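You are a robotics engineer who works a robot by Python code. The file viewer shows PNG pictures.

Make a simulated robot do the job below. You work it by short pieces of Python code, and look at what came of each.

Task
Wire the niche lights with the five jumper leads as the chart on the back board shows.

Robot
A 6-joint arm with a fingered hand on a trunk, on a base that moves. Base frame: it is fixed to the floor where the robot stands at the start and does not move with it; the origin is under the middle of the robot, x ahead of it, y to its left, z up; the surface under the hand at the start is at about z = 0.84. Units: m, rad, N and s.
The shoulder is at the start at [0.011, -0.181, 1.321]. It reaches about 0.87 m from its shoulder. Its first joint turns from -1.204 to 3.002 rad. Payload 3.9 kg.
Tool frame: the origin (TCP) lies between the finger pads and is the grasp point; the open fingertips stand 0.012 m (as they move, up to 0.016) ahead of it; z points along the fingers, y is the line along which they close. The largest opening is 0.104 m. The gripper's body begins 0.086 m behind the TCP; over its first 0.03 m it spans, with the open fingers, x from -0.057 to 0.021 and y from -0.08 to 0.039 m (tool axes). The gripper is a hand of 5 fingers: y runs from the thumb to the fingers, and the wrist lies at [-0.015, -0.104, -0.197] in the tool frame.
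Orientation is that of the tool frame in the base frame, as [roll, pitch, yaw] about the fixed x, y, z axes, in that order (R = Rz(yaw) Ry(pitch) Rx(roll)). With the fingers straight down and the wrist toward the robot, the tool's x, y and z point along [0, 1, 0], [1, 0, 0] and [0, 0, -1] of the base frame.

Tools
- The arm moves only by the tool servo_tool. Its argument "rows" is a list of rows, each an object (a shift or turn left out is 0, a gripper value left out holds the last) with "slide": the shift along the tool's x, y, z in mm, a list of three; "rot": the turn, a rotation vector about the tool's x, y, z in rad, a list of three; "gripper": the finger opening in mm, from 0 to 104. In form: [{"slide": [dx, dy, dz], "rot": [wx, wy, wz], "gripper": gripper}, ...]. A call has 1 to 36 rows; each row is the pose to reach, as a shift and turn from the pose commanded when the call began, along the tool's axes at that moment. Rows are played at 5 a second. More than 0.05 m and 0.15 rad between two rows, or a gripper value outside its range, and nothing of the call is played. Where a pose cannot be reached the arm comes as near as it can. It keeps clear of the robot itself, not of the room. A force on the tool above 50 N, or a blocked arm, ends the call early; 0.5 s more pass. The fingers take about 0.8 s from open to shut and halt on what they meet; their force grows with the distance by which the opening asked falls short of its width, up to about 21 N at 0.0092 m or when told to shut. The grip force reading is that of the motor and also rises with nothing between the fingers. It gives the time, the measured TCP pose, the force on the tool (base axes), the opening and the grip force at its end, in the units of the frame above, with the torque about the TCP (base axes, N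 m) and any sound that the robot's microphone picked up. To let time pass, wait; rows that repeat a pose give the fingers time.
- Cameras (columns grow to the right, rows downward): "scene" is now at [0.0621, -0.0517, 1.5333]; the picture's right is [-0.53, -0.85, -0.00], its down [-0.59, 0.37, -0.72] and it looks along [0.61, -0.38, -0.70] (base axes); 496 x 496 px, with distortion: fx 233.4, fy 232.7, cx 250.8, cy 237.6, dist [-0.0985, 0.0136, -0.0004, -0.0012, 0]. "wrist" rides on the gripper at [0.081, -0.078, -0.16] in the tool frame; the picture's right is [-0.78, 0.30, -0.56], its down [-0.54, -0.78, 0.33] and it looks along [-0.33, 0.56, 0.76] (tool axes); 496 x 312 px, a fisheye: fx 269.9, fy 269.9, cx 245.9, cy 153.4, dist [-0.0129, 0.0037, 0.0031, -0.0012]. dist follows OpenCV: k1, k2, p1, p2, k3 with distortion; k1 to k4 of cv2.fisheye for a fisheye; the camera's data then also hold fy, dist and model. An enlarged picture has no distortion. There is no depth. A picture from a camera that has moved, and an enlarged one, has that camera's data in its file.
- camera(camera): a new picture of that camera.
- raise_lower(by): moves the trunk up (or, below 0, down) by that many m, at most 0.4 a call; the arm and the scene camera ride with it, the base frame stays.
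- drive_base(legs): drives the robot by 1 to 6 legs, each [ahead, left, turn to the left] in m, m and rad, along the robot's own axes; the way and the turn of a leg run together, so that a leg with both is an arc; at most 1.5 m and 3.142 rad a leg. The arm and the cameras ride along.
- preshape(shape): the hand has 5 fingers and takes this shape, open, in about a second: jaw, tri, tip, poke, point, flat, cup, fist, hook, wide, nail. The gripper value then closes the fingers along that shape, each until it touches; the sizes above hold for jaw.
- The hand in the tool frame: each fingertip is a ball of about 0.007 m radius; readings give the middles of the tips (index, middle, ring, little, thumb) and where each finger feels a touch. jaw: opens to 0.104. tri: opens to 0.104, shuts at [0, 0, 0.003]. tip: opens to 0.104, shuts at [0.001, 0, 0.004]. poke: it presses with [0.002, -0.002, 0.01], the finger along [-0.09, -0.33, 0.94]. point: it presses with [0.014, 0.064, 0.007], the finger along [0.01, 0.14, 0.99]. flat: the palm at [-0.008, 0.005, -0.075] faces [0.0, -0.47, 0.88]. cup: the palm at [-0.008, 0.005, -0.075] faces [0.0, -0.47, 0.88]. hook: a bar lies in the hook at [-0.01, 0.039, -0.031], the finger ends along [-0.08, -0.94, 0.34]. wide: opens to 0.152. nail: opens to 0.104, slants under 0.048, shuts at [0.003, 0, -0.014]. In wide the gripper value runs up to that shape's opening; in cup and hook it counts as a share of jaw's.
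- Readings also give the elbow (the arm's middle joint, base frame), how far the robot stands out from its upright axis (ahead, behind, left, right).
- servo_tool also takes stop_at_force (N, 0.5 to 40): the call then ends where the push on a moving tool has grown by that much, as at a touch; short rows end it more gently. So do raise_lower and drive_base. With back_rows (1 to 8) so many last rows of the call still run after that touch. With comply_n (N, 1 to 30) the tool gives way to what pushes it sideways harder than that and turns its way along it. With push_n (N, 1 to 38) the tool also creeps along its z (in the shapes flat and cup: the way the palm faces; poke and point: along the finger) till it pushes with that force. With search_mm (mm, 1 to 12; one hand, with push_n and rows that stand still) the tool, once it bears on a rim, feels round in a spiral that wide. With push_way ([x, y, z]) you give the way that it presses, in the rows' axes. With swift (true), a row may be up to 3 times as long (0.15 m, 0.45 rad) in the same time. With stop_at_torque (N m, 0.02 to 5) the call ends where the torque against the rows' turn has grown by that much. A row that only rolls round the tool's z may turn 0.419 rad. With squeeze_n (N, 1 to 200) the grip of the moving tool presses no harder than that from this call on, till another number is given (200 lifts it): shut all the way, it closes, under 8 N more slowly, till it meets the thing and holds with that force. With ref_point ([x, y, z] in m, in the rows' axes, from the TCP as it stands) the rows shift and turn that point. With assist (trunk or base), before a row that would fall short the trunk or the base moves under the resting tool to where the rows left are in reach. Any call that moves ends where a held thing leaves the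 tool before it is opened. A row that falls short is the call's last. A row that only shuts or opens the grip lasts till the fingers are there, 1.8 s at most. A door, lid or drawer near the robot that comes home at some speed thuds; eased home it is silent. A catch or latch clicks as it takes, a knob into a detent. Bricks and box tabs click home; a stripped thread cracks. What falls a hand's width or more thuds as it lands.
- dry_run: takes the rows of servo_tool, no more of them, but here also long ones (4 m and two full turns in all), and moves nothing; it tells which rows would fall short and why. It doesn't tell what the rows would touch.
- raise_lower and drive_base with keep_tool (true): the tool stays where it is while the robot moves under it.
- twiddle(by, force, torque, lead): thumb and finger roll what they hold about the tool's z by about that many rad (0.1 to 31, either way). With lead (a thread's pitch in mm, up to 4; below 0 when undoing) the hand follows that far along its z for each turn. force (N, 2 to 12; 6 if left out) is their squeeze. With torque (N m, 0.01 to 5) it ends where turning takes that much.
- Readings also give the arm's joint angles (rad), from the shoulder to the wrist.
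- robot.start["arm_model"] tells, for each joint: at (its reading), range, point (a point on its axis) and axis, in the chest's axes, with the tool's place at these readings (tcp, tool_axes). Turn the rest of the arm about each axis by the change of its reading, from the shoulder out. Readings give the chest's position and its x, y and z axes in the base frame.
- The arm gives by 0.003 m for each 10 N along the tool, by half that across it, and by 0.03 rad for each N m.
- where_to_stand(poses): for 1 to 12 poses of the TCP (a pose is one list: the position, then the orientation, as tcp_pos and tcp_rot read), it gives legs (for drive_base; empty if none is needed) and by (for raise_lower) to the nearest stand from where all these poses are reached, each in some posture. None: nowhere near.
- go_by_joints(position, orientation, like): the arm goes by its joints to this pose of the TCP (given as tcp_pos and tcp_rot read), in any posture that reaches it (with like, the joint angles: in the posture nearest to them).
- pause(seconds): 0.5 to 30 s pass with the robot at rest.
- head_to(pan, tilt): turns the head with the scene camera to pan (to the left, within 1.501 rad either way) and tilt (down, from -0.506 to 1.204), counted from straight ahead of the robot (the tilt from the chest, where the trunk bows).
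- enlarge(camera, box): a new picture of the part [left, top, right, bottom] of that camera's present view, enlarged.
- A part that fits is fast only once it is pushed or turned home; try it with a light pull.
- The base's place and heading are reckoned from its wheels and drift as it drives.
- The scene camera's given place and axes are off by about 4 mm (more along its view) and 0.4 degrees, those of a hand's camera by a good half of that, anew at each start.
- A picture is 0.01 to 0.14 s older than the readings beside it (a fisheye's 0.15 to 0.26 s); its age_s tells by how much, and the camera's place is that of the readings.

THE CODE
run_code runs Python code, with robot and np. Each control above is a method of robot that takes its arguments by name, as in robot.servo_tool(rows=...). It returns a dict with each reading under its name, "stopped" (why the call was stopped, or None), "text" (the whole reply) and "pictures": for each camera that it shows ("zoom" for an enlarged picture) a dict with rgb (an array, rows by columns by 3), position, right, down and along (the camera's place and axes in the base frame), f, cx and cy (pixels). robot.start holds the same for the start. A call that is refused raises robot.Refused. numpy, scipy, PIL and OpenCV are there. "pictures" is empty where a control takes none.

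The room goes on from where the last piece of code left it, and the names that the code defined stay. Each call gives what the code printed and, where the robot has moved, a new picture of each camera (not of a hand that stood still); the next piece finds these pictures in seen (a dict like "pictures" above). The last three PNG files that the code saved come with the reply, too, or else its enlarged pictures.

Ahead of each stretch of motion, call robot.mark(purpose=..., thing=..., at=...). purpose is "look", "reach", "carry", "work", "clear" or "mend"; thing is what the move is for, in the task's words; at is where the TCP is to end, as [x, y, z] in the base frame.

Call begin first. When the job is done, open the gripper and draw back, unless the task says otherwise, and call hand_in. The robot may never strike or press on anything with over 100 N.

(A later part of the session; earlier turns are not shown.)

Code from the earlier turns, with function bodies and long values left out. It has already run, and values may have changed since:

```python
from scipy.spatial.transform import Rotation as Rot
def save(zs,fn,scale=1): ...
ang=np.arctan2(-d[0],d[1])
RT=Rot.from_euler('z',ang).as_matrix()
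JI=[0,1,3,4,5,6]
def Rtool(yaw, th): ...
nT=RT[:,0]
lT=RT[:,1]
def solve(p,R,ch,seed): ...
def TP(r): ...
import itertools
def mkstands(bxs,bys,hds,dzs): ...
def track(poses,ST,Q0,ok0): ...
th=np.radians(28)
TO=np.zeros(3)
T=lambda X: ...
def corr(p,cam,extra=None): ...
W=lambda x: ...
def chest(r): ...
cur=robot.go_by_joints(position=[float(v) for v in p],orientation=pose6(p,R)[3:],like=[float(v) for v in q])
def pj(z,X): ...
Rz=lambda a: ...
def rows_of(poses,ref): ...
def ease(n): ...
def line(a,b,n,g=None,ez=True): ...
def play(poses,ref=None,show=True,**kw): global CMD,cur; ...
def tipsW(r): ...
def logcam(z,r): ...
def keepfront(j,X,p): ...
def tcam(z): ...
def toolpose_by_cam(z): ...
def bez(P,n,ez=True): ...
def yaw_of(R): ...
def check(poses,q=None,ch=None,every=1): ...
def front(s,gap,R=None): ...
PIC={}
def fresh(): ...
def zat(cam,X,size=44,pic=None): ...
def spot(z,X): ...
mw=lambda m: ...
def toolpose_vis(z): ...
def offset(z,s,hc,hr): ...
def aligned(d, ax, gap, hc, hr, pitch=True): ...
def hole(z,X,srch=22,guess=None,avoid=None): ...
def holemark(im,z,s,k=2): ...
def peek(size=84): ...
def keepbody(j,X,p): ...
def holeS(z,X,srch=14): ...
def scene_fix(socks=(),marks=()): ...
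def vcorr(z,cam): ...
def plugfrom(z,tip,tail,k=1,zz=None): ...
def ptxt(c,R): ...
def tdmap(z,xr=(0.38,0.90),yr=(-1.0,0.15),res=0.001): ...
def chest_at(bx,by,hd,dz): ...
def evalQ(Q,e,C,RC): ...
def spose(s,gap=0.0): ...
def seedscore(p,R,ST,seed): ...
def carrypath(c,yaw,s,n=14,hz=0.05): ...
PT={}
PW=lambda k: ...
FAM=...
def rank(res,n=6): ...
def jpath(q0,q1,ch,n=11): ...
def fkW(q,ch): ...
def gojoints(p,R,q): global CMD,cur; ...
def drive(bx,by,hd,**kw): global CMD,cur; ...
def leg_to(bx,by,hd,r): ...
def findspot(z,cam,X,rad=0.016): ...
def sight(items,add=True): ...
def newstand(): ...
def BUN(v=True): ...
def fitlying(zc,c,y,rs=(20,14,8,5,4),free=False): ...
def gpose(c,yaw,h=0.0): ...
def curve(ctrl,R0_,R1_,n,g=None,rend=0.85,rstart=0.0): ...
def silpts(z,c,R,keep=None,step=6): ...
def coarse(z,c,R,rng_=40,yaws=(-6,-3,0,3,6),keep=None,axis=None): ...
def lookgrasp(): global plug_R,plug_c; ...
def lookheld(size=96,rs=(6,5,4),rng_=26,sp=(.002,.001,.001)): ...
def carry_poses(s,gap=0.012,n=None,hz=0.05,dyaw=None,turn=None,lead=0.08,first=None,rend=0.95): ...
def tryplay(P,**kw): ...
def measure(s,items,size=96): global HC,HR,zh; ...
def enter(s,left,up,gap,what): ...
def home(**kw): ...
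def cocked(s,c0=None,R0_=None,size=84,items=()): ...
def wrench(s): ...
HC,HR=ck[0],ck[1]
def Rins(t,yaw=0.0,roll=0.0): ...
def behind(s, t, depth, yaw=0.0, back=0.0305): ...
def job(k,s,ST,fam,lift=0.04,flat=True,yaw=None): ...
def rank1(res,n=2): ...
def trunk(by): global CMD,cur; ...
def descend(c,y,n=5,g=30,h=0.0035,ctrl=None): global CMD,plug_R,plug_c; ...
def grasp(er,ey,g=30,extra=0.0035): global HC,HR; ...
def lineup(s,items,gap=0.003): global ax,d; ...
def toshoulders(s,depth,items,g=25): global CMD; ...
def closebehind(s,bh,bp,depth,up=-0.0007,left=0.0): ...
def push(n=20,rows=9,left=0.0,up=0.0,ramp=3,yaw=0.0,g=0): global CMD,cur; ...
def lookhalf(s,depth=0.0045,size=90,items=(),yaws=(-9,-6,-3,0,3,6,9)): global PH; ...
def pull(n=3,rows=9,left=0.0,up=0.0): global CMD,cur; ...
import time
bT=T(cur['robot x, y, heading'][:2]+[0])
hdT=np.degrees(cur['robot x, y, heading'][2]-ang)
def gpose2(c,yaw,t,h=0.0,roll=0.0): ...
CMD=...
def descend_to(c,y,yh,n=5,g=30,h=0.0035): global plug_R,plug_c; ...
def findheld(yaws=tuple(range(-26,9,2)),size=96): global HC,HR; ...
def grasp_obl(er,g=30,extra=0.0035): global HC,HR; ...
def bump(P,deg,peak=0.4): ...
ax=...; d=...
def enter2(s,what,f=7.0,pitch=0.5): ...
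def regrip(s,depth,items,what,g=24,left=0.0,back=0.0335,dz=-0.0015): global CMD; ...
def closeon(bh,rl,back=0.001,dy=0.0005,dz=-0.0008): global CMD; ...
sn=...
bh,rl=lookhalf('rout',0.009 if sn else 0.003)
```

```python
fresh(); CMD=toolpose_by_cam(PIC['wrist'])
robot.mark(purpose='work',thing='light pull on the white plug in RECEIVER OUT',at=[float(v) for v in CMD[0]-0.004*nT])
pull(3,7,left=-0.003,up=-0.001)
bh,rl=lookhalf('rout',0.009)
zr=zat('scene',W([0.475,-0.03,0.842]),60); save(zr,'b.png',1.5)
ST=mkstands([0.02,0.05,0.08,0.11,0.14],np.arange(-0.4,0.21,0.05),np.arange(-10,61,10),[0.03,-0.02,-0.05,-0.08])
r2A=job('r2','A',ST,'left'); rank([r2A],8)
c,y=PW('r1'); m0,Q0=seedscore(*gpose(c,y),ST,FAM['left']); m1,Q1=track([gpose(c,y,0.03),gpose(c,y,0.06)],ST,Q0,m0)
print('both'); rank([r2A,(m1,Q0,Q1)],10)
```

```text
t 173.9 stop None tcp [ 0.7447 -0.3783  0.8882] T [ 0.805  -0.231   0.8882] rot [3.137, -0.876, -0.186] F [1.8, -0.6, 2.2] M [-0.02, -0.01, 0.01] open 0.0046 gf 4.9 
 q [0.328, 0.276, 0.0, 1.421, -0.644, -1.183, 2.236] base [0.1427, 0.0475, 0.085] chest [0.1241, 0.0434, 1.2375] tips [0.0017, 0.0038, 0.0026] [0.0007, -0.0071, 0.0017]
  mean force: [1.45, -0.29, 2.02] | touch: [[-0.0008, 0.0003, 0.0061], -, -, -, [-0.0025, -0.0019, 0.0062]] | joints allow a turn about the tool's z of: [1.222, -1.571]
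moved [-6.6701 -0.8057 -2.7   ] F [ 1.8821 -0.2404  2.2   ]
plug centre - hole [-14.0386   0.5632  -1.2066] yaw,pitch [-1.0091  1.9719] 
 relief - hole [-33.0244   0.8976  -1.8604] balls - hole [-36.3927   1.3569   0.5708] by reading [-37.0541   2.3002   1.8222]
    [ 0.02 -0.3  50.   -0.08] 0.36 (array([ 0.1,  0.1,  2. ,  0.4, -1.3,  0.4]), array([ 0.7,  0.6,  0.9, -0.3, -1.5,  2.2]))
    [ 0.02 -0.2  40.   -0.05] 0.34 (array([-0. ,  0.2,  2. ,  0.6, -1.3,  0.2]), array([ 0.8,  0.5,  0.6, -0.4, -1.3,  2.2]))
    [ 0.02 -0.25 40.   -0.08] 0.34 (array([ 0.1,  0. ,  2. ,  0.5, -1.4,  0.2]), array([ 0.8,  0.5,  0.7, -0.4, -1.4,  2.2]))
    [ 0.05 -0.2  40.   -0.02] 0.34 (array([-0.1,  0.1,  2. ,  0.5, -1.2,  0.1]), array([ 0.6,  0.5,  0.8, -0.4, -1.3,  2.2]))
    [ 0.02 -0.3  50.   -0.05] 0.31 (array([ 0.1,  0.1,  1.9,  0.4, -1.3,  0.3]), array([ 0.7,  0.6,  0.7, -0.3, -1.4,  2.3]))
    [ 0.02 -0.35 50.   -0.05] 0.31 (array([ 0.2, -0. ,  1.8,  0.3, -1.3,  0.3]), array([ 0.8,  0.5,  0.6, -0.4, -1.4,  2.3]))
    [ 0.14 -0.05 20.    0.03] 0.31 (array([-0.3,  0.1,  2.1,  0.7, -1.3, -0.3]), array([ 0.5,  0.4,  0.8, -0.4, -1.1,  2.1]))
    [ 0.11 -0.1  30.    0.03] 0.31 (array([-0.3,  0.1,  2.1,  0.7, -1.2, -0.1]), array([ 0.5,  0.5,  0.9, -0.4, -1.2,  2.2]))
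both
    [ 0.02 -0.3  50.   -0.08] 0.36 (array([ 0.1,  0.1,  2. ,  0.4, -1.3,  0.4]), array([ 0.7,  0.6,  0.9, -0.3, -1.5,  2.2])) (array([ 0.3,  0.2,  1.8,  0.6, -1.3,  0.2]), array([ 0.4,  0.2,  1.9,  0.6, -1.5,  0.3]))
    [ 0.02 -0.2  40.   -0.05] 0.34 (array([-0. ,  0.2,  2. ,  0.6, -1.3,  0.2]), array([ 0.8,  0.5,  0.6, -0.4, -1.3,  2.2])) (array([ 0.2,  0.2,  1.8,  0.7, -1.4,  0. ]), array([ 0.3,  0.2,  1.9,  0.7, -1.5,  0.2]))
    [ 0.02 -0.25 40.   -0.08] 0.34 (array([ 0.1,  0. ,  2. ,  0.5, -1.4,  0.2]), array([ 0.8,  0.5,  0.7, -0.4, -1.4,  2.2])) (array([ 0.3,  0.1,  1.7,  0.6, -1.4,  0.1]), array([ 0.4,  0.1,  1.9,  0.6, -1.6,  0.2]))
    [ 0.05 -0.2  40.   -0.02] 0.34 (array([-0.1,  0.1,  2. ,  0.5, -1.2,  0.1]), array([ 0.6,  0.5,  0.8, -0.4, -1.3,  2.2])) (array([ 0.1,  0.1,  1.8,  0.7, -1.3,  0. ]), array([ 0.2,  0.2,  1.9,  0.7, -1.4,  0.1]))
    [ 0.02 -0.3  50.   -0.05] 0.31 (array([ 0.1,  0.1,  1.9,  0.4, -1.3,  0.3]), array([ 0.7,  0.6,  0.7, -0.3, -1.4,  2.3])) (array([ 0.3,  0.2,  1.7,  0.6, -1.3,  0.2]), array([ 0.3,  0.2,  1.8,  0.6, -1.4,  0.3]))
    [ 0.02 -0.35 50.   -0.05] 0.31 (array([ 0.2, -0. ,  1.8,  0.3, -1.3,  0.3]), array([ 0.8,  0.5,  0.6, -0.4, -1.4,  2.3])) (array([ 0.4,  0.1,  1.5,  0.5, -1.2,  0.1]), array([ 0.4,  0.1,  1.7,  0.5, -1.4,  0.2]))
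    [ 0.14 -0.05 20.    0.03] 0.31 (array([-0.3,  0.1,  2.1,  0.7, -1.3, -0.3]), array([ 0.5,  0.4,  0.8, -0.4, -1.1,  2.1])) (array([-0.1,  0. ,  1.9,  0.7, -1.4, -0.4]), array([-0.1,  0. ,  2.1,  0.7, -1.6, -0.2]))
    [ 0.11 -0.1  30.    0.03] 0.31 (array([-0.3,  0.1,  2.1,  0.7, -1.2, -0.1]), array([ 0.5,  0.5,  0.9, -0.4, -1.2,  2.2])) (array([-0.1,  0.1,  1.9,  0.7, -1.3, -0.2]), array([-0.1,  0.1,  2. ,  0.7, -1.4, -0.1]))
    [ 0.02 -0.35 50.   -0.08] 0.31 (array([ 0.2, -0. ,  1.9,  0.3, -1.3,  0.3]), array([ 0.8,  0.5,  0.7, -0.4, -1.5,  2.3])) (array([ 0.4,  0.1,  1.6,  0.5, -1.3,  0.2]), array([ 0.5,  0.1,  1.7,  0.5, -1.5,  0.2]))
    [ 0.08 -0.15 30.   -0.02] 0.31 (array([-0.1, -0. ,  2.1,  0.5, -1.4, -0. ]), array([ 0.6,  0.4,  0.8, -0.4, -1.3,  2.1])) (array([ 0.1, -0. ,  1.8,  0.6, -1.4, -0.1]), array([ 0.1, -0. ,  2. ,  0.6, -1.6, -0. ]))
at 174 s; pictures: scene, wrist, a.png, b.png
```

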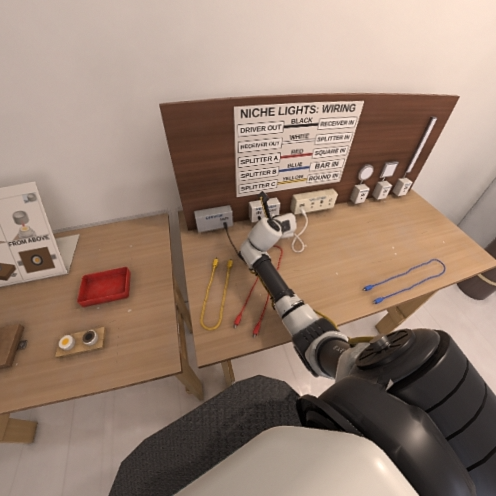

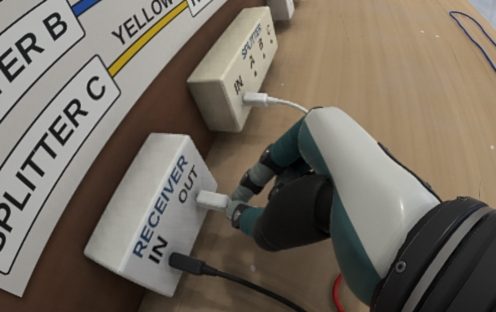

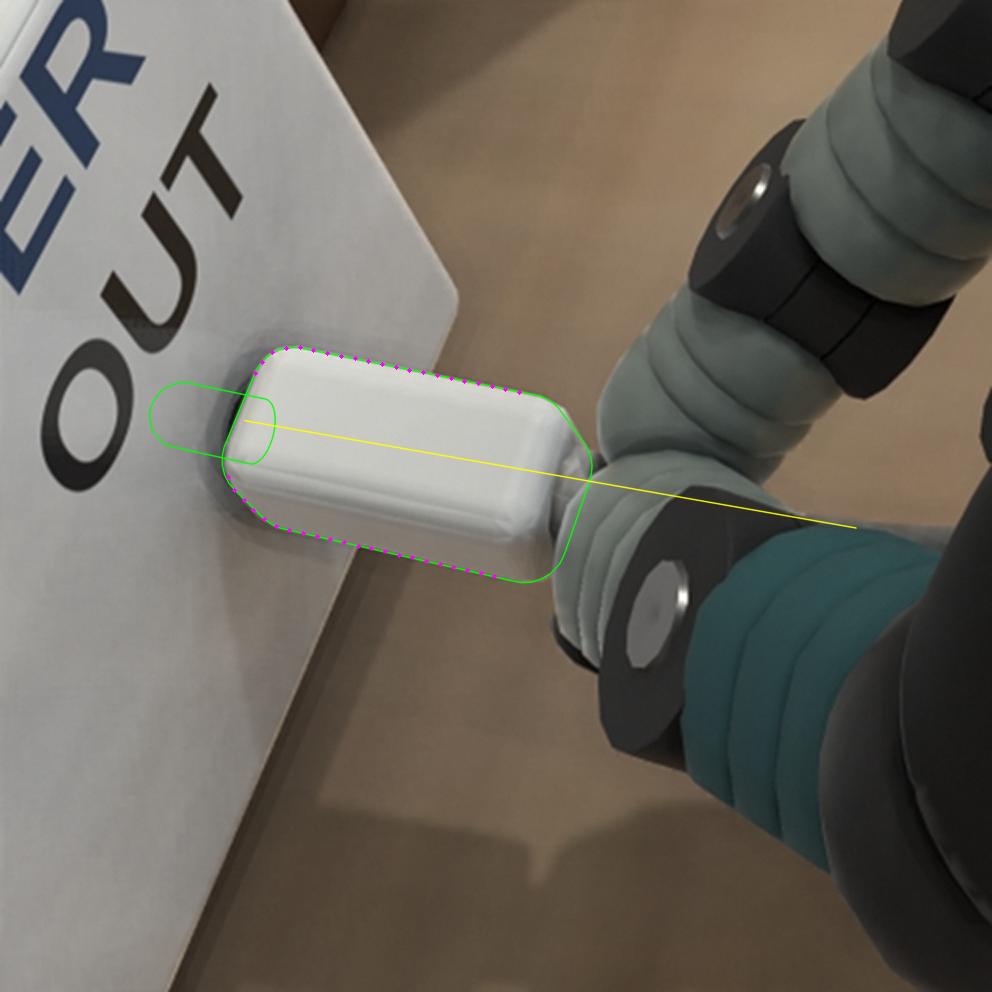

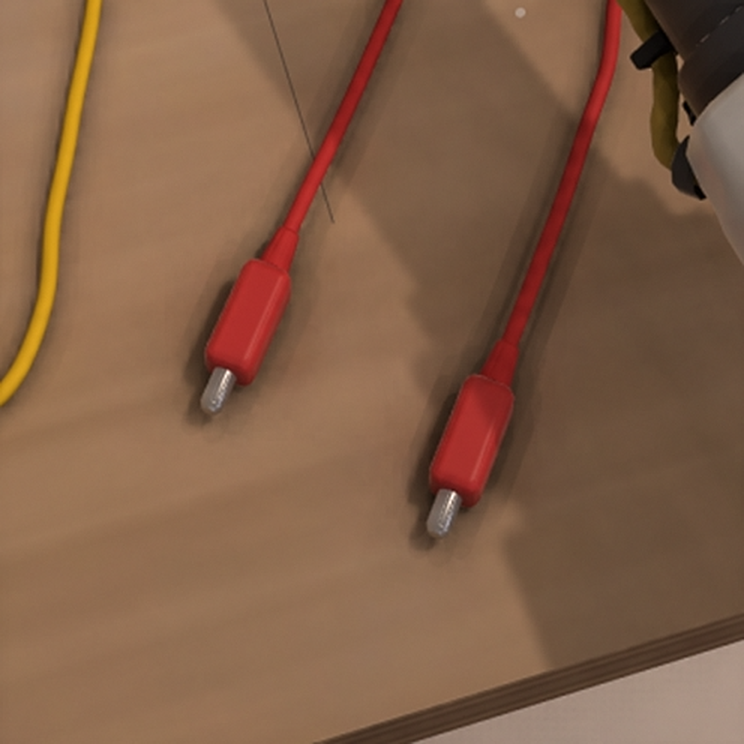

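```python
strip=sight([('scene','drv'),('scene','A'),('scene','C'),('scene','m1'),('scene','m2'),('scene','m3')],add=False)
zc=corr(zr,'scene'); ims=[]
for k,tip,tail in [('r1',(209,414),(289,230)),('r2',(437,538),(508,343))]:
    c,R,L_=plugfrom(zc,tip,tail,1.5); c,R,im=fitlying(zc,c,yaw_of(R),rs=(8,6,5,4)); ims.append(im); print(k,PT[k][0],np.degrees(PT[k][1])); PT[k]=(T(c),yaw_of(R)-ang)
save(ims,'a.png',0.5); save(strip,'b.png')
ST=mkstands([bT[0]],[bT[1]],[hdT],[0.035,0.02,0.0,-0.02,-0.04,-0.06,-0.08])
r2A=job('r2','A',ST,'left'); print(r2A[0].round(2)); print(r2A[1][:,JI].round(2))
c,y=PW('r1'); m0,Q0=seedscore(*gpose(c,y),ST,FAM['left']); print(m0.round(2))
print({k:T(mw(k)).round(3) for k in ['m1','m2','m3','m4','m5','m9']})
```

```text
T [ 0.493  -0.0079  0.844 ] yawT 141.4
r1 [ 0.4957 -0.0095  0.8413] 142.2631847413735
T [ 0.4534 -0.0487  0.844 ] yawT 141.1
r2 [ 0.4512 -0.0463  0.8413] 134.8557192378087
[-1.   -1.    0.23 -1.   -1.   -1.   -1.  ]
[[-0.33  0.56  1.97  1.21 -1.16 -0.38]
 [-0.35  0.6   2.02  1.22 -1.15 -0.33]
 [-0.36  0.65  2.08  1.24 -1.13 -0.27]
 [-0.38  0.73  2.15  1.27 -1.1  -0.21]
 [-0.39  0.81  2.21  1.3  -1.05 -0.14]
 [-0.41  0.92  2.26  1.34 -0.98 -0.07]
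 [-0.44  1.06  2.31  1.38 -0.87 -0.  ]]
[0.64 0.59 0.53 0.47 0.41 0.35 0.3 ]
{'m1': array([ 0.797, -0.197,  0.838]), 'm2': array([ 0.828, -0.436,  0.838]), 'm3': array([ 0.846, -0.784,  0.838]), 'm4': array([ 0.7  , -0.308,  0.838]), 'm5': array([ 0.56 , -0.356,  0.838]), 'm9': array([ 0.749, -0.264,  0.838])}
at 174 s; pictures: a.png, b.png
```

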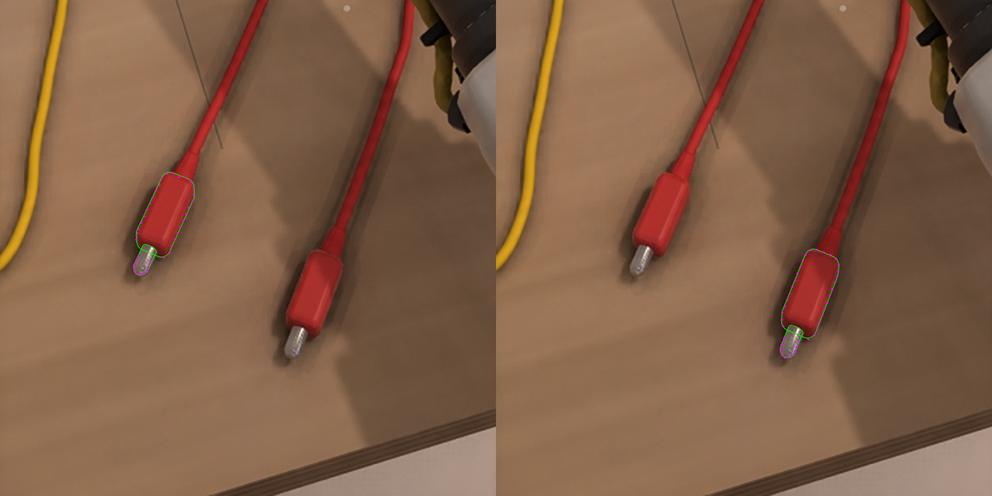

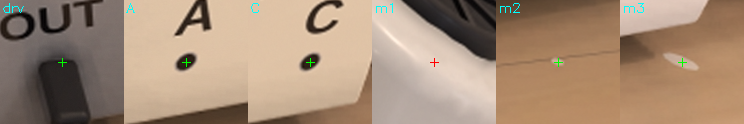

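```python
def letgo(what,g=24,up=0.004):
    global CMD
    fresh(); p0,R0c=toolpose_by_cam(PIC['wrist']); CMD=(p0,R0c)
    robot.mark(purpose='clear',thing=what,at=[float(v) for v in p0+[0,0,0.08]])
    return [(p0,R0c,g-6),(p0-0.002*nT+[0,0,up],R0c,g)]
P=letgo('white lead plug in RECEIVER OUT'); play(P)
trunk(0.08)
fresh(); CMD=toolpose_by_cam(PIC['wrist']); p0,R0c=CMD
def swing(pe,ye,n,ctrl,g=30,te=None,rend=0.95,rstart=0.02):
    p0,R0c=CMD; y0=yaw_of(R0c); t0=np.arcsin(R0c[2,0]); te=th if te is None else te
    pts,ts=bez([p0]+ctrl+[pe],n); u=np.clip((ts-rstart)/(rend-rstart),0,1)
    return [(p,Rtool(y0+(ye-y0)*a,t0+(te-t0)*min(1,1.5*a)),g) for p,a in zip(pts,u)]
c,y=PW('r2'); pe,Re=gpose(c,y,0.04)
P=swing(pe,y,26,[p0-0.10*nT,pe+[0,0,0.05]+0.08*nT-0.06*lT])
q=check(P); print(robot.dry_run(rows=rows_of(P,CMD))['text'])
for p,R,g in P[::3]: print(T(p).round(3),np.degrees(yaw_of(R)-ang).round(0))
```

```text
t 175.3 stop None tcp [ 0.7418 -0.3784  0.892 ] T [ 0.8022 -0.2317  0.892 ] rot [3.133, -0.874, -0.185] F [-0.1, -0.5, 0.0] M [-0.01, 0.01, 0.03] open 0.0248 gf 0.2 
 q [0.323, 0.276, 0.0, 1.44, -0.641, -1.197, 2.227] base [0.1428, 0.0475, 0.085] chest [0.124, 0.0432, 1.2375] tips [0.0003, 0.0185, 0.0049] [0.0001, -0.0203, 0.0028]
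  joints allow a turn about the tool's z of: [1.222, -1.571]
  err mm [ 0.7398 -0.1699  1.0182] mrad [-3.5333  0.3687  0.0824]
t 176.9 stop None tcp [ 0.7411 -0.3784  0.971 ] T [ 0.8015 -0.2318  0.971 ] rot [3.136, -0.874, -0.187] F [-1.3, 0.3, -0.3] M [0.02, 0.01, 0.01] open 0.0252 gf 0.2 
 q [0.314, 0.267, 0.0, 1.395, -0.653, -1.176, 2.236] base [0.1427, 0.0475, 0.085] chest [0.1159, 0.0411, 1.3191] tips [0.0007, 0.019, 0.0042] [0.0005, -0.0208, 0.0034]
[[0.9963, 0.0854, -0.0049], [-0.0854, 0.9963, 0.0029], [0.0051, -0.0024, 1.0]] [-0.422, 0.035]
margins [0.68, 0.7, 0.73, 0.76, 0.81, 0.76, 0.69, 0.63, 0.57, 0.52, 0.43, 0.33, 0.23, 0.16, 0.13, 0.13, 0.15, 0.21, 0.28, 0.3, 0.31, 0.32, 0.33, 0.33, 0.32, 0.31] end q [-0.4   0.81  0.    2.2   1.3  -1.06 -0.15] step 0.024 0.143
every row is in reach
fingertips at the last pose, as now bent (base frame): [[0.455, -0.121, 0.888], [0.458, -0.159, 0.929], [0.467, -0.177, 0.929], [0.474, -0.188, 0.93], [0.425, -0.147, 0.889]]
[ 0.796 -0.231  0.97 ] 1.0
[ 0.772 -0.228  0.97 ] 11.0
[ 0.733 -0.218  0.967] 28.0
[ 0.681 -0.196  0.961] 50.0
[ 0.622 -0.163  0.95 ] 73.0
[ 0.565 -0.127  0.936] 97.0
[ 0.517 -0.093  0.92 ] 118.0
[ 0.483 -0.068  0.905] 135.0
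[ 0.463 -0.054  0.894] 141.0
at 177 s; pictures: scene, wrist
```

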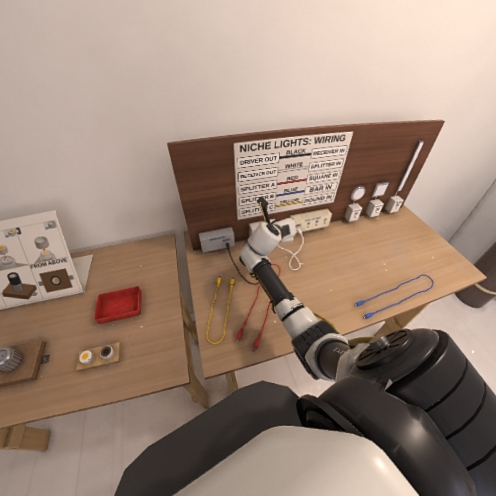

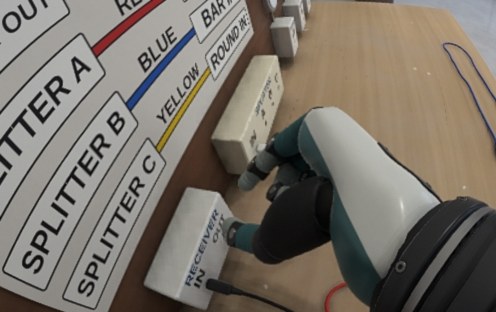

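```python
robot.mark(purpose='reach',thing='near plug of the red lead',at=[float(v) for v in gpose(c,y)[0]])
play(P)
r=descend(c,y)
if r: er,ey=r
```

```text
t 183.1 stop None tcp [ 0.441  -0.135   0.8909] T [ 0.46   -0.0511  0.8909] rot [3.134, -0.486, 2.271] F [0.4, -0.2, -0.1] M [0.01, -0.02, -0.02] open 0.0309 gf 0.1 
 q [-0.398, 0.789, 0.0, 2.21, 1.279, -1.07, -0.136] base [0.1428, 0.0475, 0.085] chest [0.1136, 0.0407, 1.3185] tips [0.0001, 0.0219, 0.0047] [-0.0004, -0.0237, 0.0028]
  joints allow a turn about the tool's z of: [1.047, -1.222]
  err mm [ 1.0005 -0.4147 -0.9   ] mrad [ 3.541  -6.3021 -0.812 ]
T [ 0.4541 -0.0475  0.844 ] yawT 141.2
margins [0.33, 0.35, 0.37, 0.4, 0.42] end q [-0.36  0.66  0.    2.09  1.25 -1.14 -0.26] step 0.01 0.003
t 184.5 stop None tcp [ 0.4417 -0.1327  0.8561] T [ 0.4602 -0.0487  0.8561] rot [3.139, -0.486, 2.267] F [0.1, 0.2, 0.3] M [-0.02, -0.02, -0.03] open 0.0309 gf 0.2 
 q [-0.361, 0.644, 0.0, 2.11, 1.216, -1.147, -0.244] base [0.1428, 0.0475, 0.085] chest [0.1137, 0.0409, 1.3185] tips [0.0001, 0.0219, 0.0047] [-0.0004, -0.0237, 0.0028]
  joints allow a turn about the tool's z of: [1.047, -1.222]
  err mm [0.5468 0.7745 0.8   ] mrad [ 0.0925 -3.5337 -3.2646]
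plug T [ 0.4549 -0.0465  0.843 ] yawT 141.3 in tool [ 0.6898 -3.3353 13.6654] to go fwd,left,up [ 1.4826  1.3353 -3.0232] yaw err 0.33845601578855933 roll,pitch [ 1.2982 -0.0763]
at 185 s; pictures: scene, wrist, b.png, a.png
```

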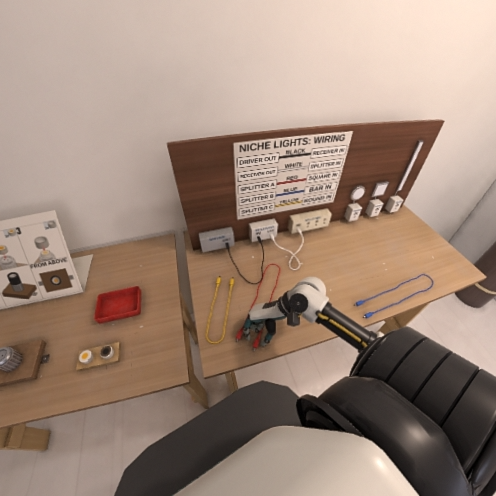

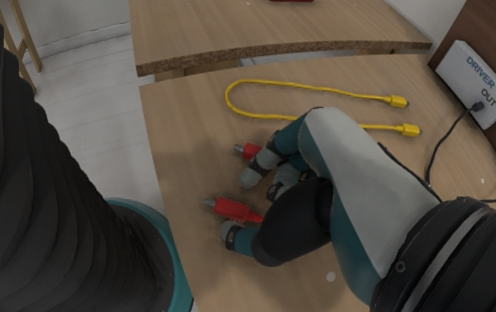

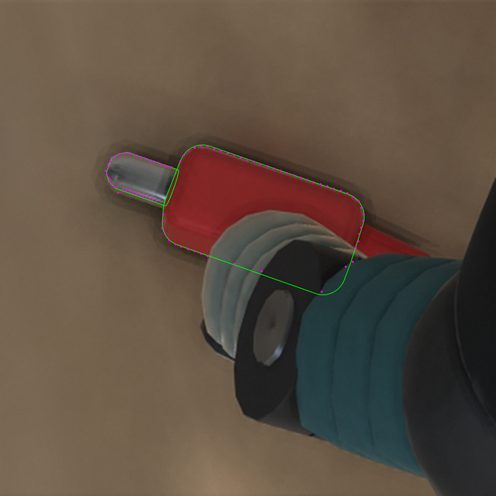

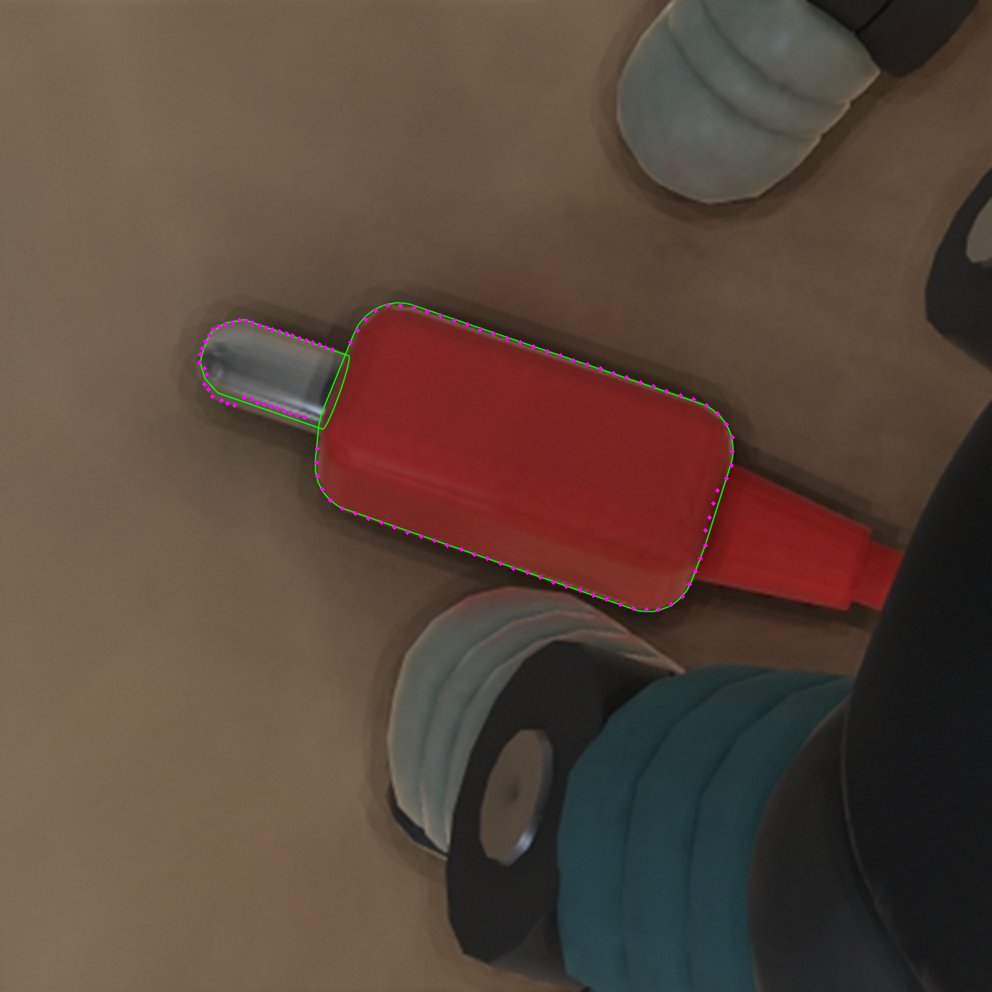

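```python
ok=grasp(er,ey); print(ok)
P=carry_poses('A',gap=0.010,hz=0.06,lead=0.17,first=-0.10*lT+0.03*nT,turn=-1)
check(P); print(robot.dry_run(rows=rows_of(P,CMD))['text'])
for p,R,g in P[::3]: print(T(p).round(3),np.degrees(yaw_of(R)-ang).round(0))
zt_=zat('scene',W([0.66,-0.25,0.84]),220)
save(tdmap(corr(zt_,'scene'),yr=(-0.6,0.15)),'a.png')
```

```text
t 186.0 stop stopped in row 5: the force on the tool changed by as much as was asked; the commanded pose now lies on the row's line, as far along as the tool got tcp [ 0.44   -0.1335  0.8534] T [ 0.4587 -0.0498  0.8534] rot [3.141, -0.485, 2.266] F [0.6, -0.1, -0.7] M [-0.01, -0.02, -0.02] open 0.0309 gf 0.1 
 q [-0.368, 0.642, 0.0, 2.107, 1.216, -1.141, -0.253] base [0.1428, 0.0475, 0.085] chest [0.1136, 0.0409, 1.3185] tips [0.0001, 0.0219, 0.0047] [-0.0004, -0.0237, 0.0028]
  joints allow a turn about the tool's z of: [1.047, -1.222] | stopped in row 5: the force on the tool changed by as much as was asked; the commanded pose now lies on the row's line, as far along as the tool got
  err mm [ 1.026 -0.229  4.6  ] mrad [-1.9123 -3.2015 -3.3278]
t 187.7 stop None tcp [ 0.4394 -0.1333  0.8519] T [ 0.4581 -0.0497  0.8519] rot [3.139, -0.485, 2.267] F [-0.5, 0.0, 0.0] M [-0.04, -0.03, -0.01] open 0.0073 gf 21.0 
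 q [-0.37, 0.639, 0.0, 2.108, 1.213, -1.143, -0.251] base [0.1428, 0.0475, 0.085] chest [0.1136, 0.0409, 1.3185] tips [0.0021, 0.0097, 0.004] [-0.0004, -0.0109, 0.0017]
  touch: [[0.0018, 0.0046, 0.0027], -, -, -, [0.0002, -0.0067, 0.0028]] | joints allow a turn about the tool's z of: [1.047, -1.222]
  err mm [-0.6274  0.0801 -1.8   ] mrad [ 1.3754 -1.1131  0.0676]
held c [ 1.26   -0.4832  9.031 ] tip [20.6956 -2.5481 19.1302] roll,pitch,yaw deg [ 1.9066 -0.5401  5.386 ]
True
margins [0.42, 0.42, 0.4, 0.38, 0.36, 0.35, 0.31, 0.17, 0.07, -1.0, -1.0, -1.0, -1.0, -1.0, -1.0, 0.0, -1.0, -1.0, -1.0, -1.0, -1.0, -1.0, -1.0, -1.0, -1.0, -1.0, -1.0, -1.0] end q [-1.15  2.41  0.    1.25  1.07 -0.61  3.  ] step 0.028 0.136
would fall short: row 10, 11, 12, 13, 14, 15, 16, 17, 18 (row 10: the arm can't take that pose from this posture; short by 0.016 m and 0.087 rad; another posture of the arm reaches the last pose; with assist the robot looks for a place from which the rows are in reach)
fingertips at the last pose, as now bent (base frame): [[0.718, -0.55, 0.885], [0.687, -0.528, 0.931], [0.67, -0.519, 0.93], [0.659, -0.515, 0.93], [0.72, -0.53, 0.886]]
[ 0.46  -0.054  0.856] 141.0
[ 0.468 -0.077  0.867] 133.0
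[ 0.486 -0.117  0.879] 117.0
[ 0.518 -0.173  0.89 ] 97.0
[ 0.563 -0.239  0.896] 74.0
[ 0.619 -0.303  0.898] 51.0
[ 0.679 -0.353  0.896] 29.0
[ 0.734 -0.383  0.894] 10.0
[ 0.779 -0.395  0.891] -4.0
[ 0.807 -0.398  0.89 ] -5.0
at 188 s; pictures: scene, wrist, b.png, a.png
```

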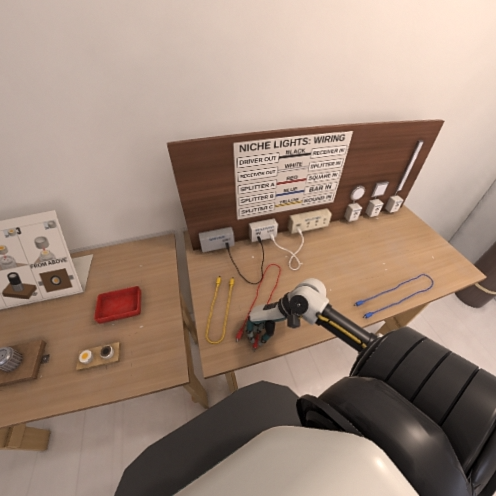

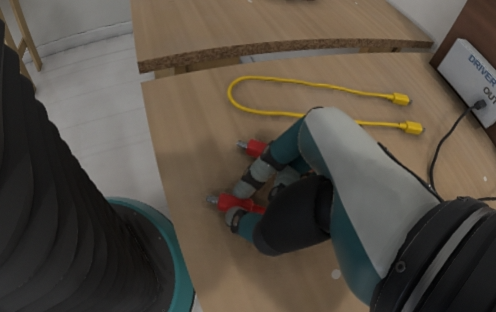

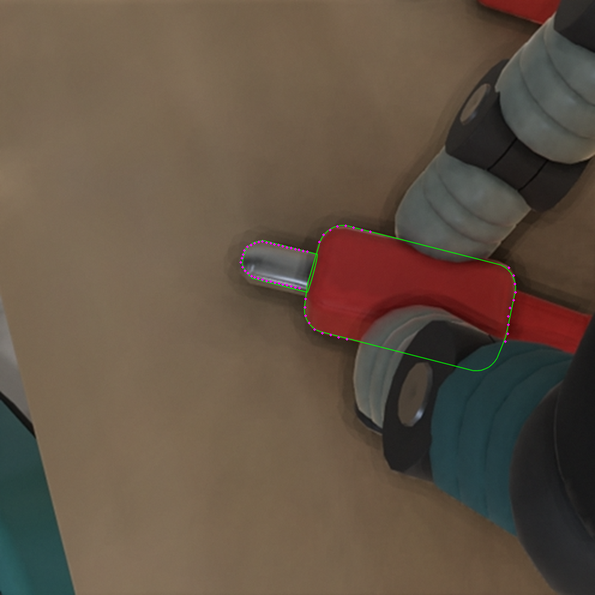

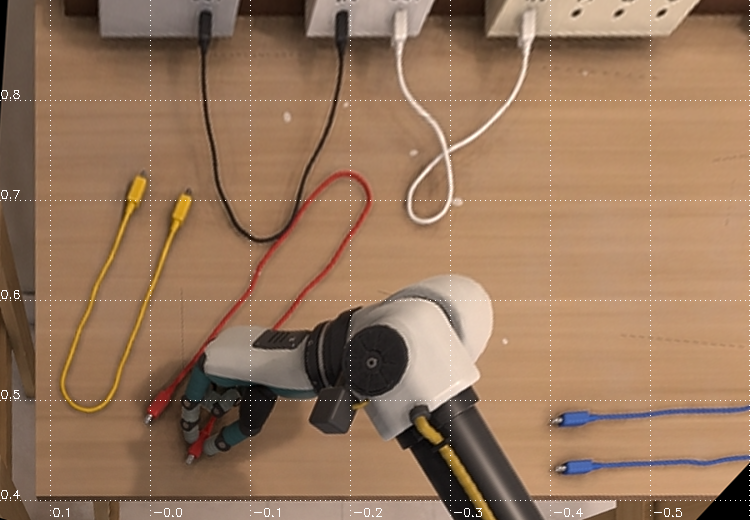

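```python
def margin(P,q=None,ch=None):
    q=np.array(q if q is not None else cur['joint angles']); ch=ch or chest(cur); w=9; dq=0
    for p,R,*_ in P:
        qn,e=solve(p,R,ch,q); dq=max(dq,np.abs(qn-q).max()); q=qn
        w=min(w,evalQ(q[None],np.array([e]),ch[0][None]-TO,ch[1][None])[0])
        if w<0: break
    return w,dq
def bestcarry(s,gap=0.010,turn=None,hzs=(0.06,),leads=(0.10,0.15,0.2),fxs=(0,0.06,0.12),fys=(0,-0.06),rends=(0.6,0.75,0.95),bumps=(0,8),show=5):
    res=[]
    for hz,lead,fx,fy,rend,bp in itertools.product(hzs,leads,fxs,fys,rends,bumps):
        P=bump(carry_poses(s,gap=gap,hz=hz,lead=lead,first=fx*nT+fy*lT,turn=turn,rend=rend),bp,0.5)
        w,dq=margin(P); res.append((w,dq,len(P),(hz,lead,fx,fy,rend,bp),P))
    res.sort(key=lambda r:-(min(r[0],0.25)-0.004*r[2]-0.2*r[1]))
    for r in res[:show]: print(round(r[0],2),round(r[1],2),r[2],r[3])
    return res
t0=time.time(); res=bestcarry('A',turn=-1); print(time.time()-t0)
P=res[0][4]
check(P); print(robot.dry_run(rows=rows_of(P,CMD))['text'])
for p,R,g in P[::3]: print(T(p).round(3),np.degrees(yaw_of(R)-ang).round(0))
```

```text
0.4 0.19 28 (0.06, 0.1, 0.12, 0, 0.95, 0)
0.38 0.22 28 (0.06, 0.15, 0.12, 0, 0.95, 0)
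0.33 0.22 28 (0.06, 0.1, 0.12, -0.06, 0.95, 0)
0.33 0.23 28 (0.06, 0.1, 0.06, 0, 0.95, 0)
0.38 0.23 28 (0.06, 0.1, 0.12, 0, 0.95, 8)
13.001320362091064
margins [0.43, 0.43, 0.43, 0.42, 0.41, 0.4, 0.4, 0.41, 0.42, 0.44, 0.47, 0.48, 0.48, 0.5, 0.54, 0.6, 0.67, 0.75, 0.81, 0.85, 0.86, 0.82, 0.76, 0.69, 0.61, 0.55, 0.5, 0.45] end q [ 0.61  0.5   0.    0.7  -0.35 -1.05  2.02] step 0.031 0.136
every row is in reach
fingertips at the last pose, as now bent (base frame): [[0.718, -0.55, 0.885], [0.687, -0.528, 0.931], [0.67, -0.519, 0.93], [0.659, -0.515, 0.93], [0.72, -0.53, 0.886]]
[ 0.464 -0.05   0.856] 141.0
[ 0.488 -0.056  0.867] 133.0
[ 0.525 -0.08   0.879] 117.0
[ 0.571 -0.129  0.89 ] 97.0
[ 0.623 -0.198  0.896] 74.0
[ 0.675 -0.274  0.898] 51.0
[ 0.722 -0.337  0.896] 29.0
[ 0.762 -0.377  0.894] 10.0
[ 0.79  -0.394  0.891] -4.0
[ 0.807 -0.398  0.89 ] -5.0
at 188 s; pictures: scene, wrist
```

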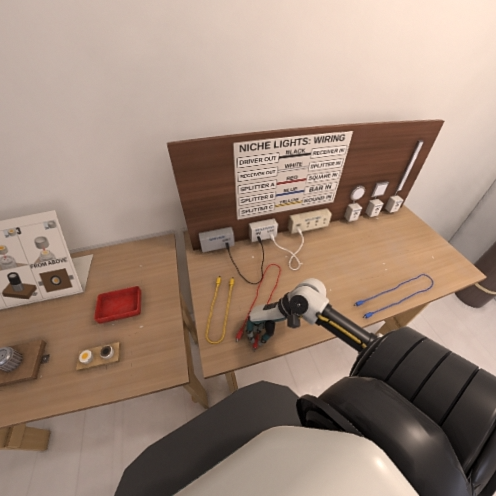

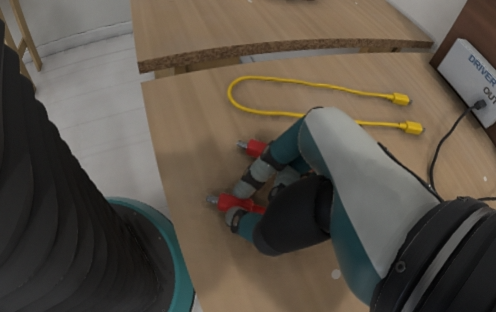

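```python
P=carry_poses('A',gap=0.010,hz=0.085,lead=0.16,first=0.09*nT-0.02*lT,turn=-1)
w,dq=margin(P); print(w,dq)
robot.mark(purpose='carry',thing='red lead plug to SPLITTER A',at=[float(v) for v in P[-1][0]])
if w>0.15 and tryplay(P):
    findheld(tuple(range(-10,15,2)))
    d,ax=measure('A',['C','round'])
```

```text
0.11059905464935069 0.3161896954584176
at 188 s; pictures: none, as the robot has not moved
```

```python
P=carry_poses('A',gap=0.010,hz=0.075,lead=0.14,first=0.105*nT,turn=-1)
w,dq=margin(P); print(w,dq)
robot.mark(purpose='carry',thing='red lead plug to SPLITTER A',at=[float(v) for v in P[-1][0]])
if w>0.15 and tryplay(P):
    findheld(tuple(range(-10,15,2)))
    d,ax=measure('A',['C','round'])
```

```text
0.3128063612363668 0.2285116674348655
margins [0.42, 0.43, 0.41, 0.4, 0.38, 0.37, 0.36, 0.36, 0.37, 0.39, 0.38, 0.33, 0.31, 0.33, 0.38, 0.46, 0.55, 0.65, 0.74, 0.81, 0.84, 0.83, 0.79, 0.72, 0.64, 0.58, 0.51, 0.45] end q [ 0.61  0.5   0.    0.7  -0.35 -1.05  2.02] step 0.03 0.136
t 194.6 stop None tcp [ 0.7162 -0.5409  0.8887] T [ 0.8085 -0.3961  0.8887] rot [3.139, -0.486, -0.282] F [0.7, -0.2, 0.8] M [0.05, 0.01, -0.04] open 0.0063 gf 20.9 
 q [0.583, 0.494, 0.0, 0.756, -0.351, -1.075, 2.009] base [0.1428, 0.0475, 0.085] chest [0.1167, 0.0401, 1.3193] tips [0.0013, 0.0089, 0.0041] [0.0008, -0.0108, 0.002]
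  touch: [[0.0011, 0.0064, 0.0039], -, -, -, [0.0014, -0.0058, 0.0036]] | joints allow a turn about the tool's z of: [0.349, -1.222]
  err mm [ 1.4062  1.4721 -1.1006] mrad [-2.0377  2.8885  5.4909]
held c [ 1.7804 -0.2503  9.0964] roll,pitch,yaw deg [-1.4891 -1.5455 -0.2236]
cost 104.0 n 142 maxres mm 0.38 sz 0.8834+-0.0011 zt 0.8384 sy [-0.0497 -0.1777 -0.2317 -0.3516 -0.3976 -0.4376 -0.4776 -0.6347 -0.7546 -0.8748]
 stand [-0.0006  0.0043 -0.1949] cams [[ 1.0773 -5.1764  0.0357 -3.2543  0.6302  1.3876]
 [-0.8228  0.0155 -2.7648  2.1869 -0.4459  0.1046]] max view [1.2886 1.3521 1.0109 2.0902 4.1927 7.028 ]
held c [ 1.9039 -0.1868  8.9435] tip [21.7902 -0.2659 18.3526] roll,pitch,yaw deg [-1.9683 -2.6789  0.2062]
hole - tip (ahead,left,up) mm [8.0222 1.1052 2.3615] plug axis yaw,pitch-up deg [-4.8754  2.4392]
at 195 s; pictures: scene, wrist, a.png
```

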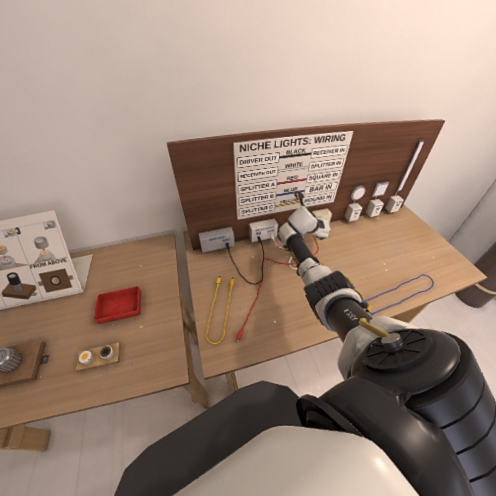

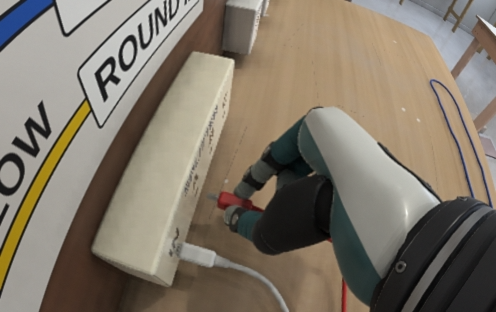

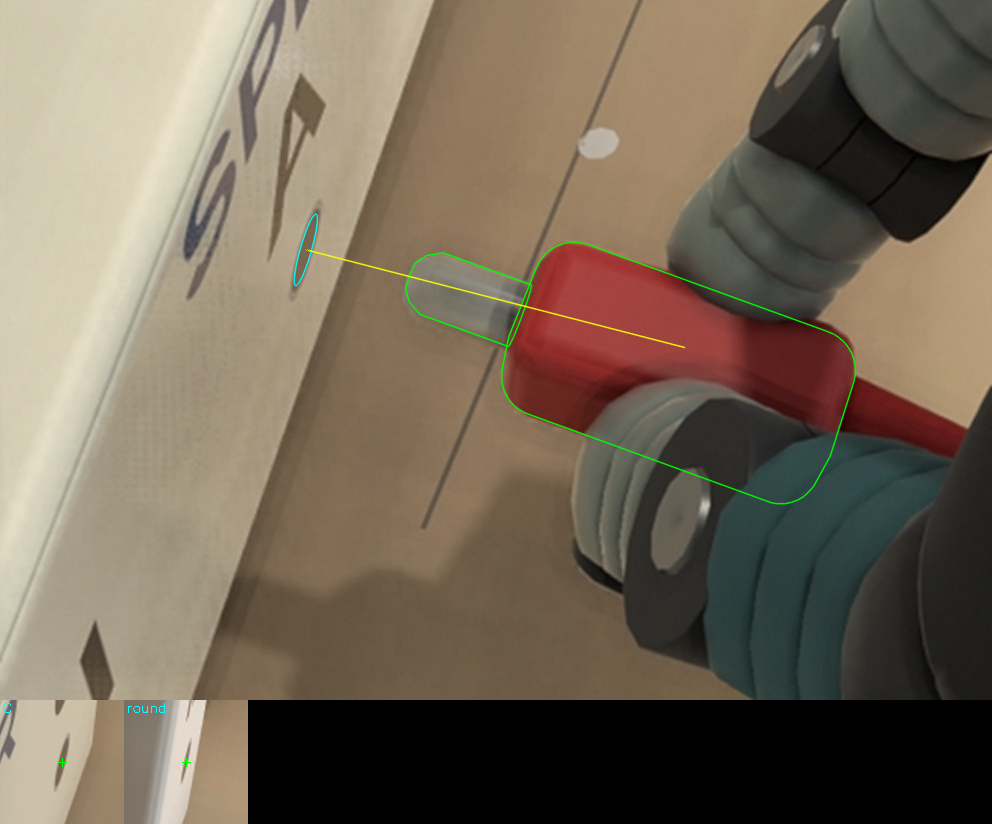

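```python
def enter2(s,what,f=7.0,pitch=0.5,yaw0=-2.0):
    p0,R0c=CMD; tipt=HC+0.022*HR[:,0]; tip=p0+R0c@tipt
    dy=np.radians(yaw0)-np.arctan2(ax[1],ax[0]); dp=np.arcsin(ax[2])*pitch
    Rn=Rot.from_rotvec(lT*dp).as_matrix()@Rz(dy)@R0c
    at=lambda gap:tip+RT@(d-np.array([gap,0,0]))-Rn@tipt
    g0=min(d[0]-0.001,0.004)
    P=line(CMD,(at(g0),Rn),2,0,False)+[(at(g),Rn,0) for g in np.arange(g0-0.0015,-0.0105,-0.0015)]
    robot.mark(purpose='work',thing=what,at=[float(v) for v in at(-0.009)])
    pb=TP(cur)[0]; play(P,stop_at_force=f); print('moved',RT.T@(TP(cur)[0]-pb)*1000,'F',RT.T@cur['wrist_force'])
    return cocked(s)
r=enter2('A','red lead plug into SPLITTER A')
```

```text
t 197.1 stop None tcp [ 0.7292 -0.545   0.8909] T [ 0.8224 -0.3976  0.8909] rot [3.137, -0.458, -0.234] F [-6.7, -0.6, 2.1] M [0.0, -0.02, -0.04] open 0.0062 gf 20.8 
 q [0.682, 0.489, 0.0, 0.611, -0.368, -1.002, 1.943] base [0.1427, 0.0475, 0.085] chest [0.1161, 0.041, 1.3195] tips [0.0013, 0.0089, 0.0041] [-0.0001, -0.0109, 0.0015]
  touch: [[0.0008, 0.0055, 0.0038], -, -, -, [-0.0011, -0.0048, 0.0029]] | joints allow a turn about the tool's z of: [0.175, -1.222]
  err mm [-2.6192  0.2582 -1.8534] mrad [-2.7896  9.5485  2.4549]
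moved [13.5479 -1.5045  2.2   ] F [-6.4569 -1.8863  2.1   ]
in tool [0.5059 0.1289 8.4572] [-2.1874 -2.1787  4.0237] axis yaw,pitch [1.7752 0.3018] centre - hole (T) mm [-18.8084  -1.1701  -0.6694]
at 197 s; pictures: scene, wrist, a.png
```

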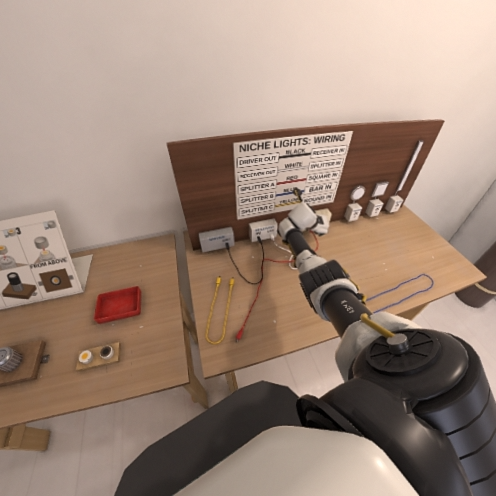

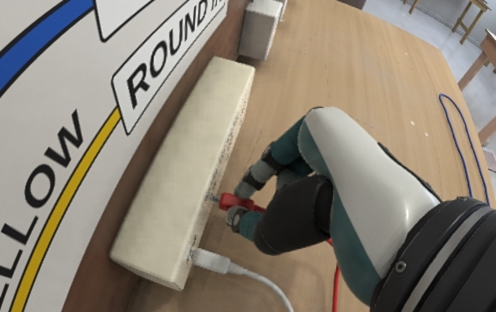

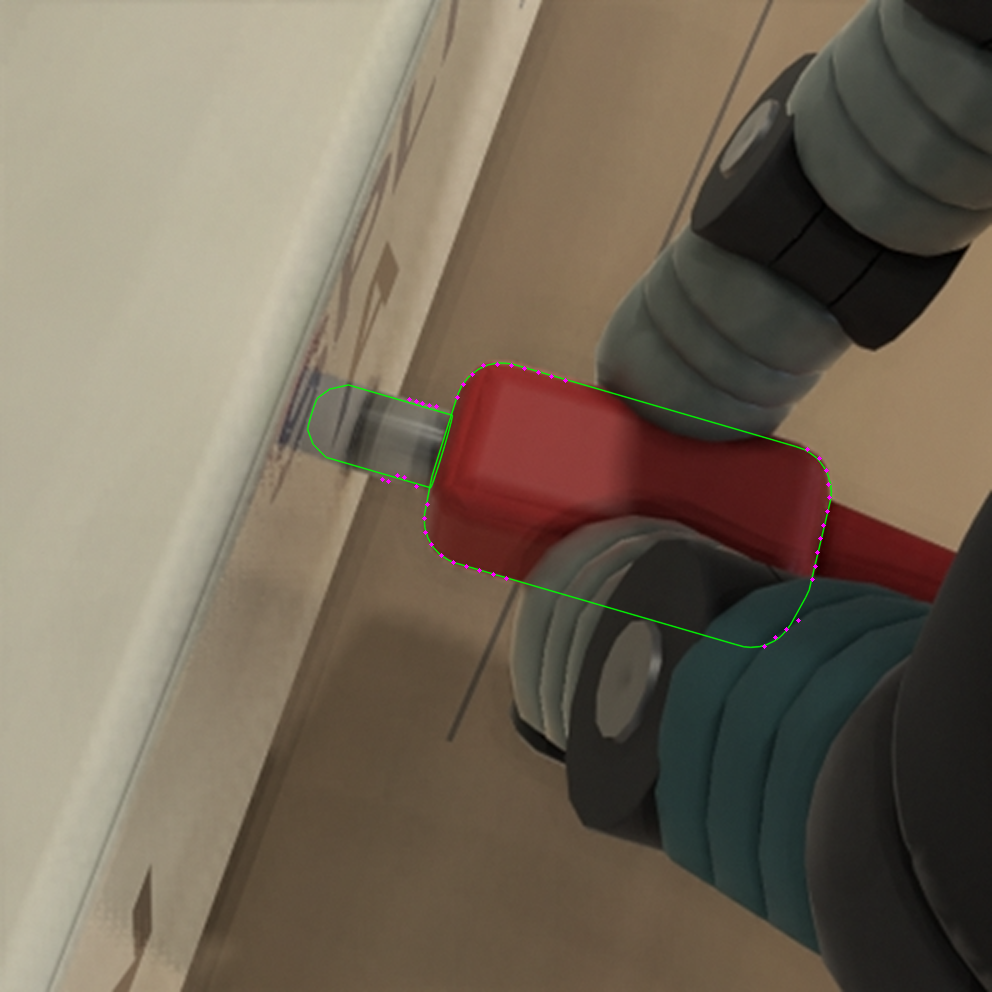

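```python
bh,rl=regrip('A',0.003,['B','C'],'back of the red plug at SPLITTER A',g=22)
```

```text
t 197.9 stop None tcp [ 0.7287 -0.5455  0.8924] T [ 0.822  -0.3981  0.8924] rot [3.139, -0.461, -0.233] F [-3.4, -0.4, 2.0] M [-0.03, -0.03, 0.01] open 0.0062 gf 21.2 
 q [0.668, 0.49, 0.0, 0.634, -0.361, -1.011, 1.943] base [0.1428, 0.0475, 0.085] chest [0.1148, 0.041, 1.3198] tips [0.0013, 0.0089, 0.0041] [0.0006, -0.0115, 0.0026]
  mean force: [-5.13, -0.23, 1.58] | touch: [[0.0011, 0.0065, 0.0038], -, -, -, [-0.0003, -0.0063, 0.0031]] | joints allow a turn about the tool's z of: [0.175, -1.222]
moved [-0.3937 -0.5874  1.5   ] F [-3.2581 -1.0509  2.    ]
margins [0.32, 0.42, 0.54, 0.6, 0.57, 0.53] end q [ 0.28  0.54  0.    0.92 -0.52 -0.71  2.47] step 0.006 0.112
t 200.9 stop None tcp [ 0.7085 -0.5402  0.8866] T [ 0.8011 -0.3969  0.8866] rot [3.14, -0.873, -0.19] F [0.0, 0.1, -0.9] M [0.03, 0.0, -0.01] open 0.0246 gf 0.1 
 q [0.267, 0.541, 0.0, 0.967, -0.515, -0.737, 2.461] base [0.1428, 0.0475, 0.085] chest [0.115, 0.0409, 1.3198] tips [0.0007, 0.0185, 0.0046] [-0.0002, -0.019, 0.0037]
  joints allow a turn about the tool's z of: [1.745, -0.524]
  err mm [0.7667 1.9087 1.2255] mrad [-1.0227 -0.3379  3.6934]
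plug centre - hole [-18.5843  -0.0255  -0.1538] yaw,pitch [0.6063 1.2232] 
 relief - hole [-37.5789  -0.2265  -0.5594] balls - hole [-39.1931   0.2146  -1.3945] by reading [-40.0412   0.9066  -2.2356]
at 201 s; pictures: scene, wrist, a.png
```

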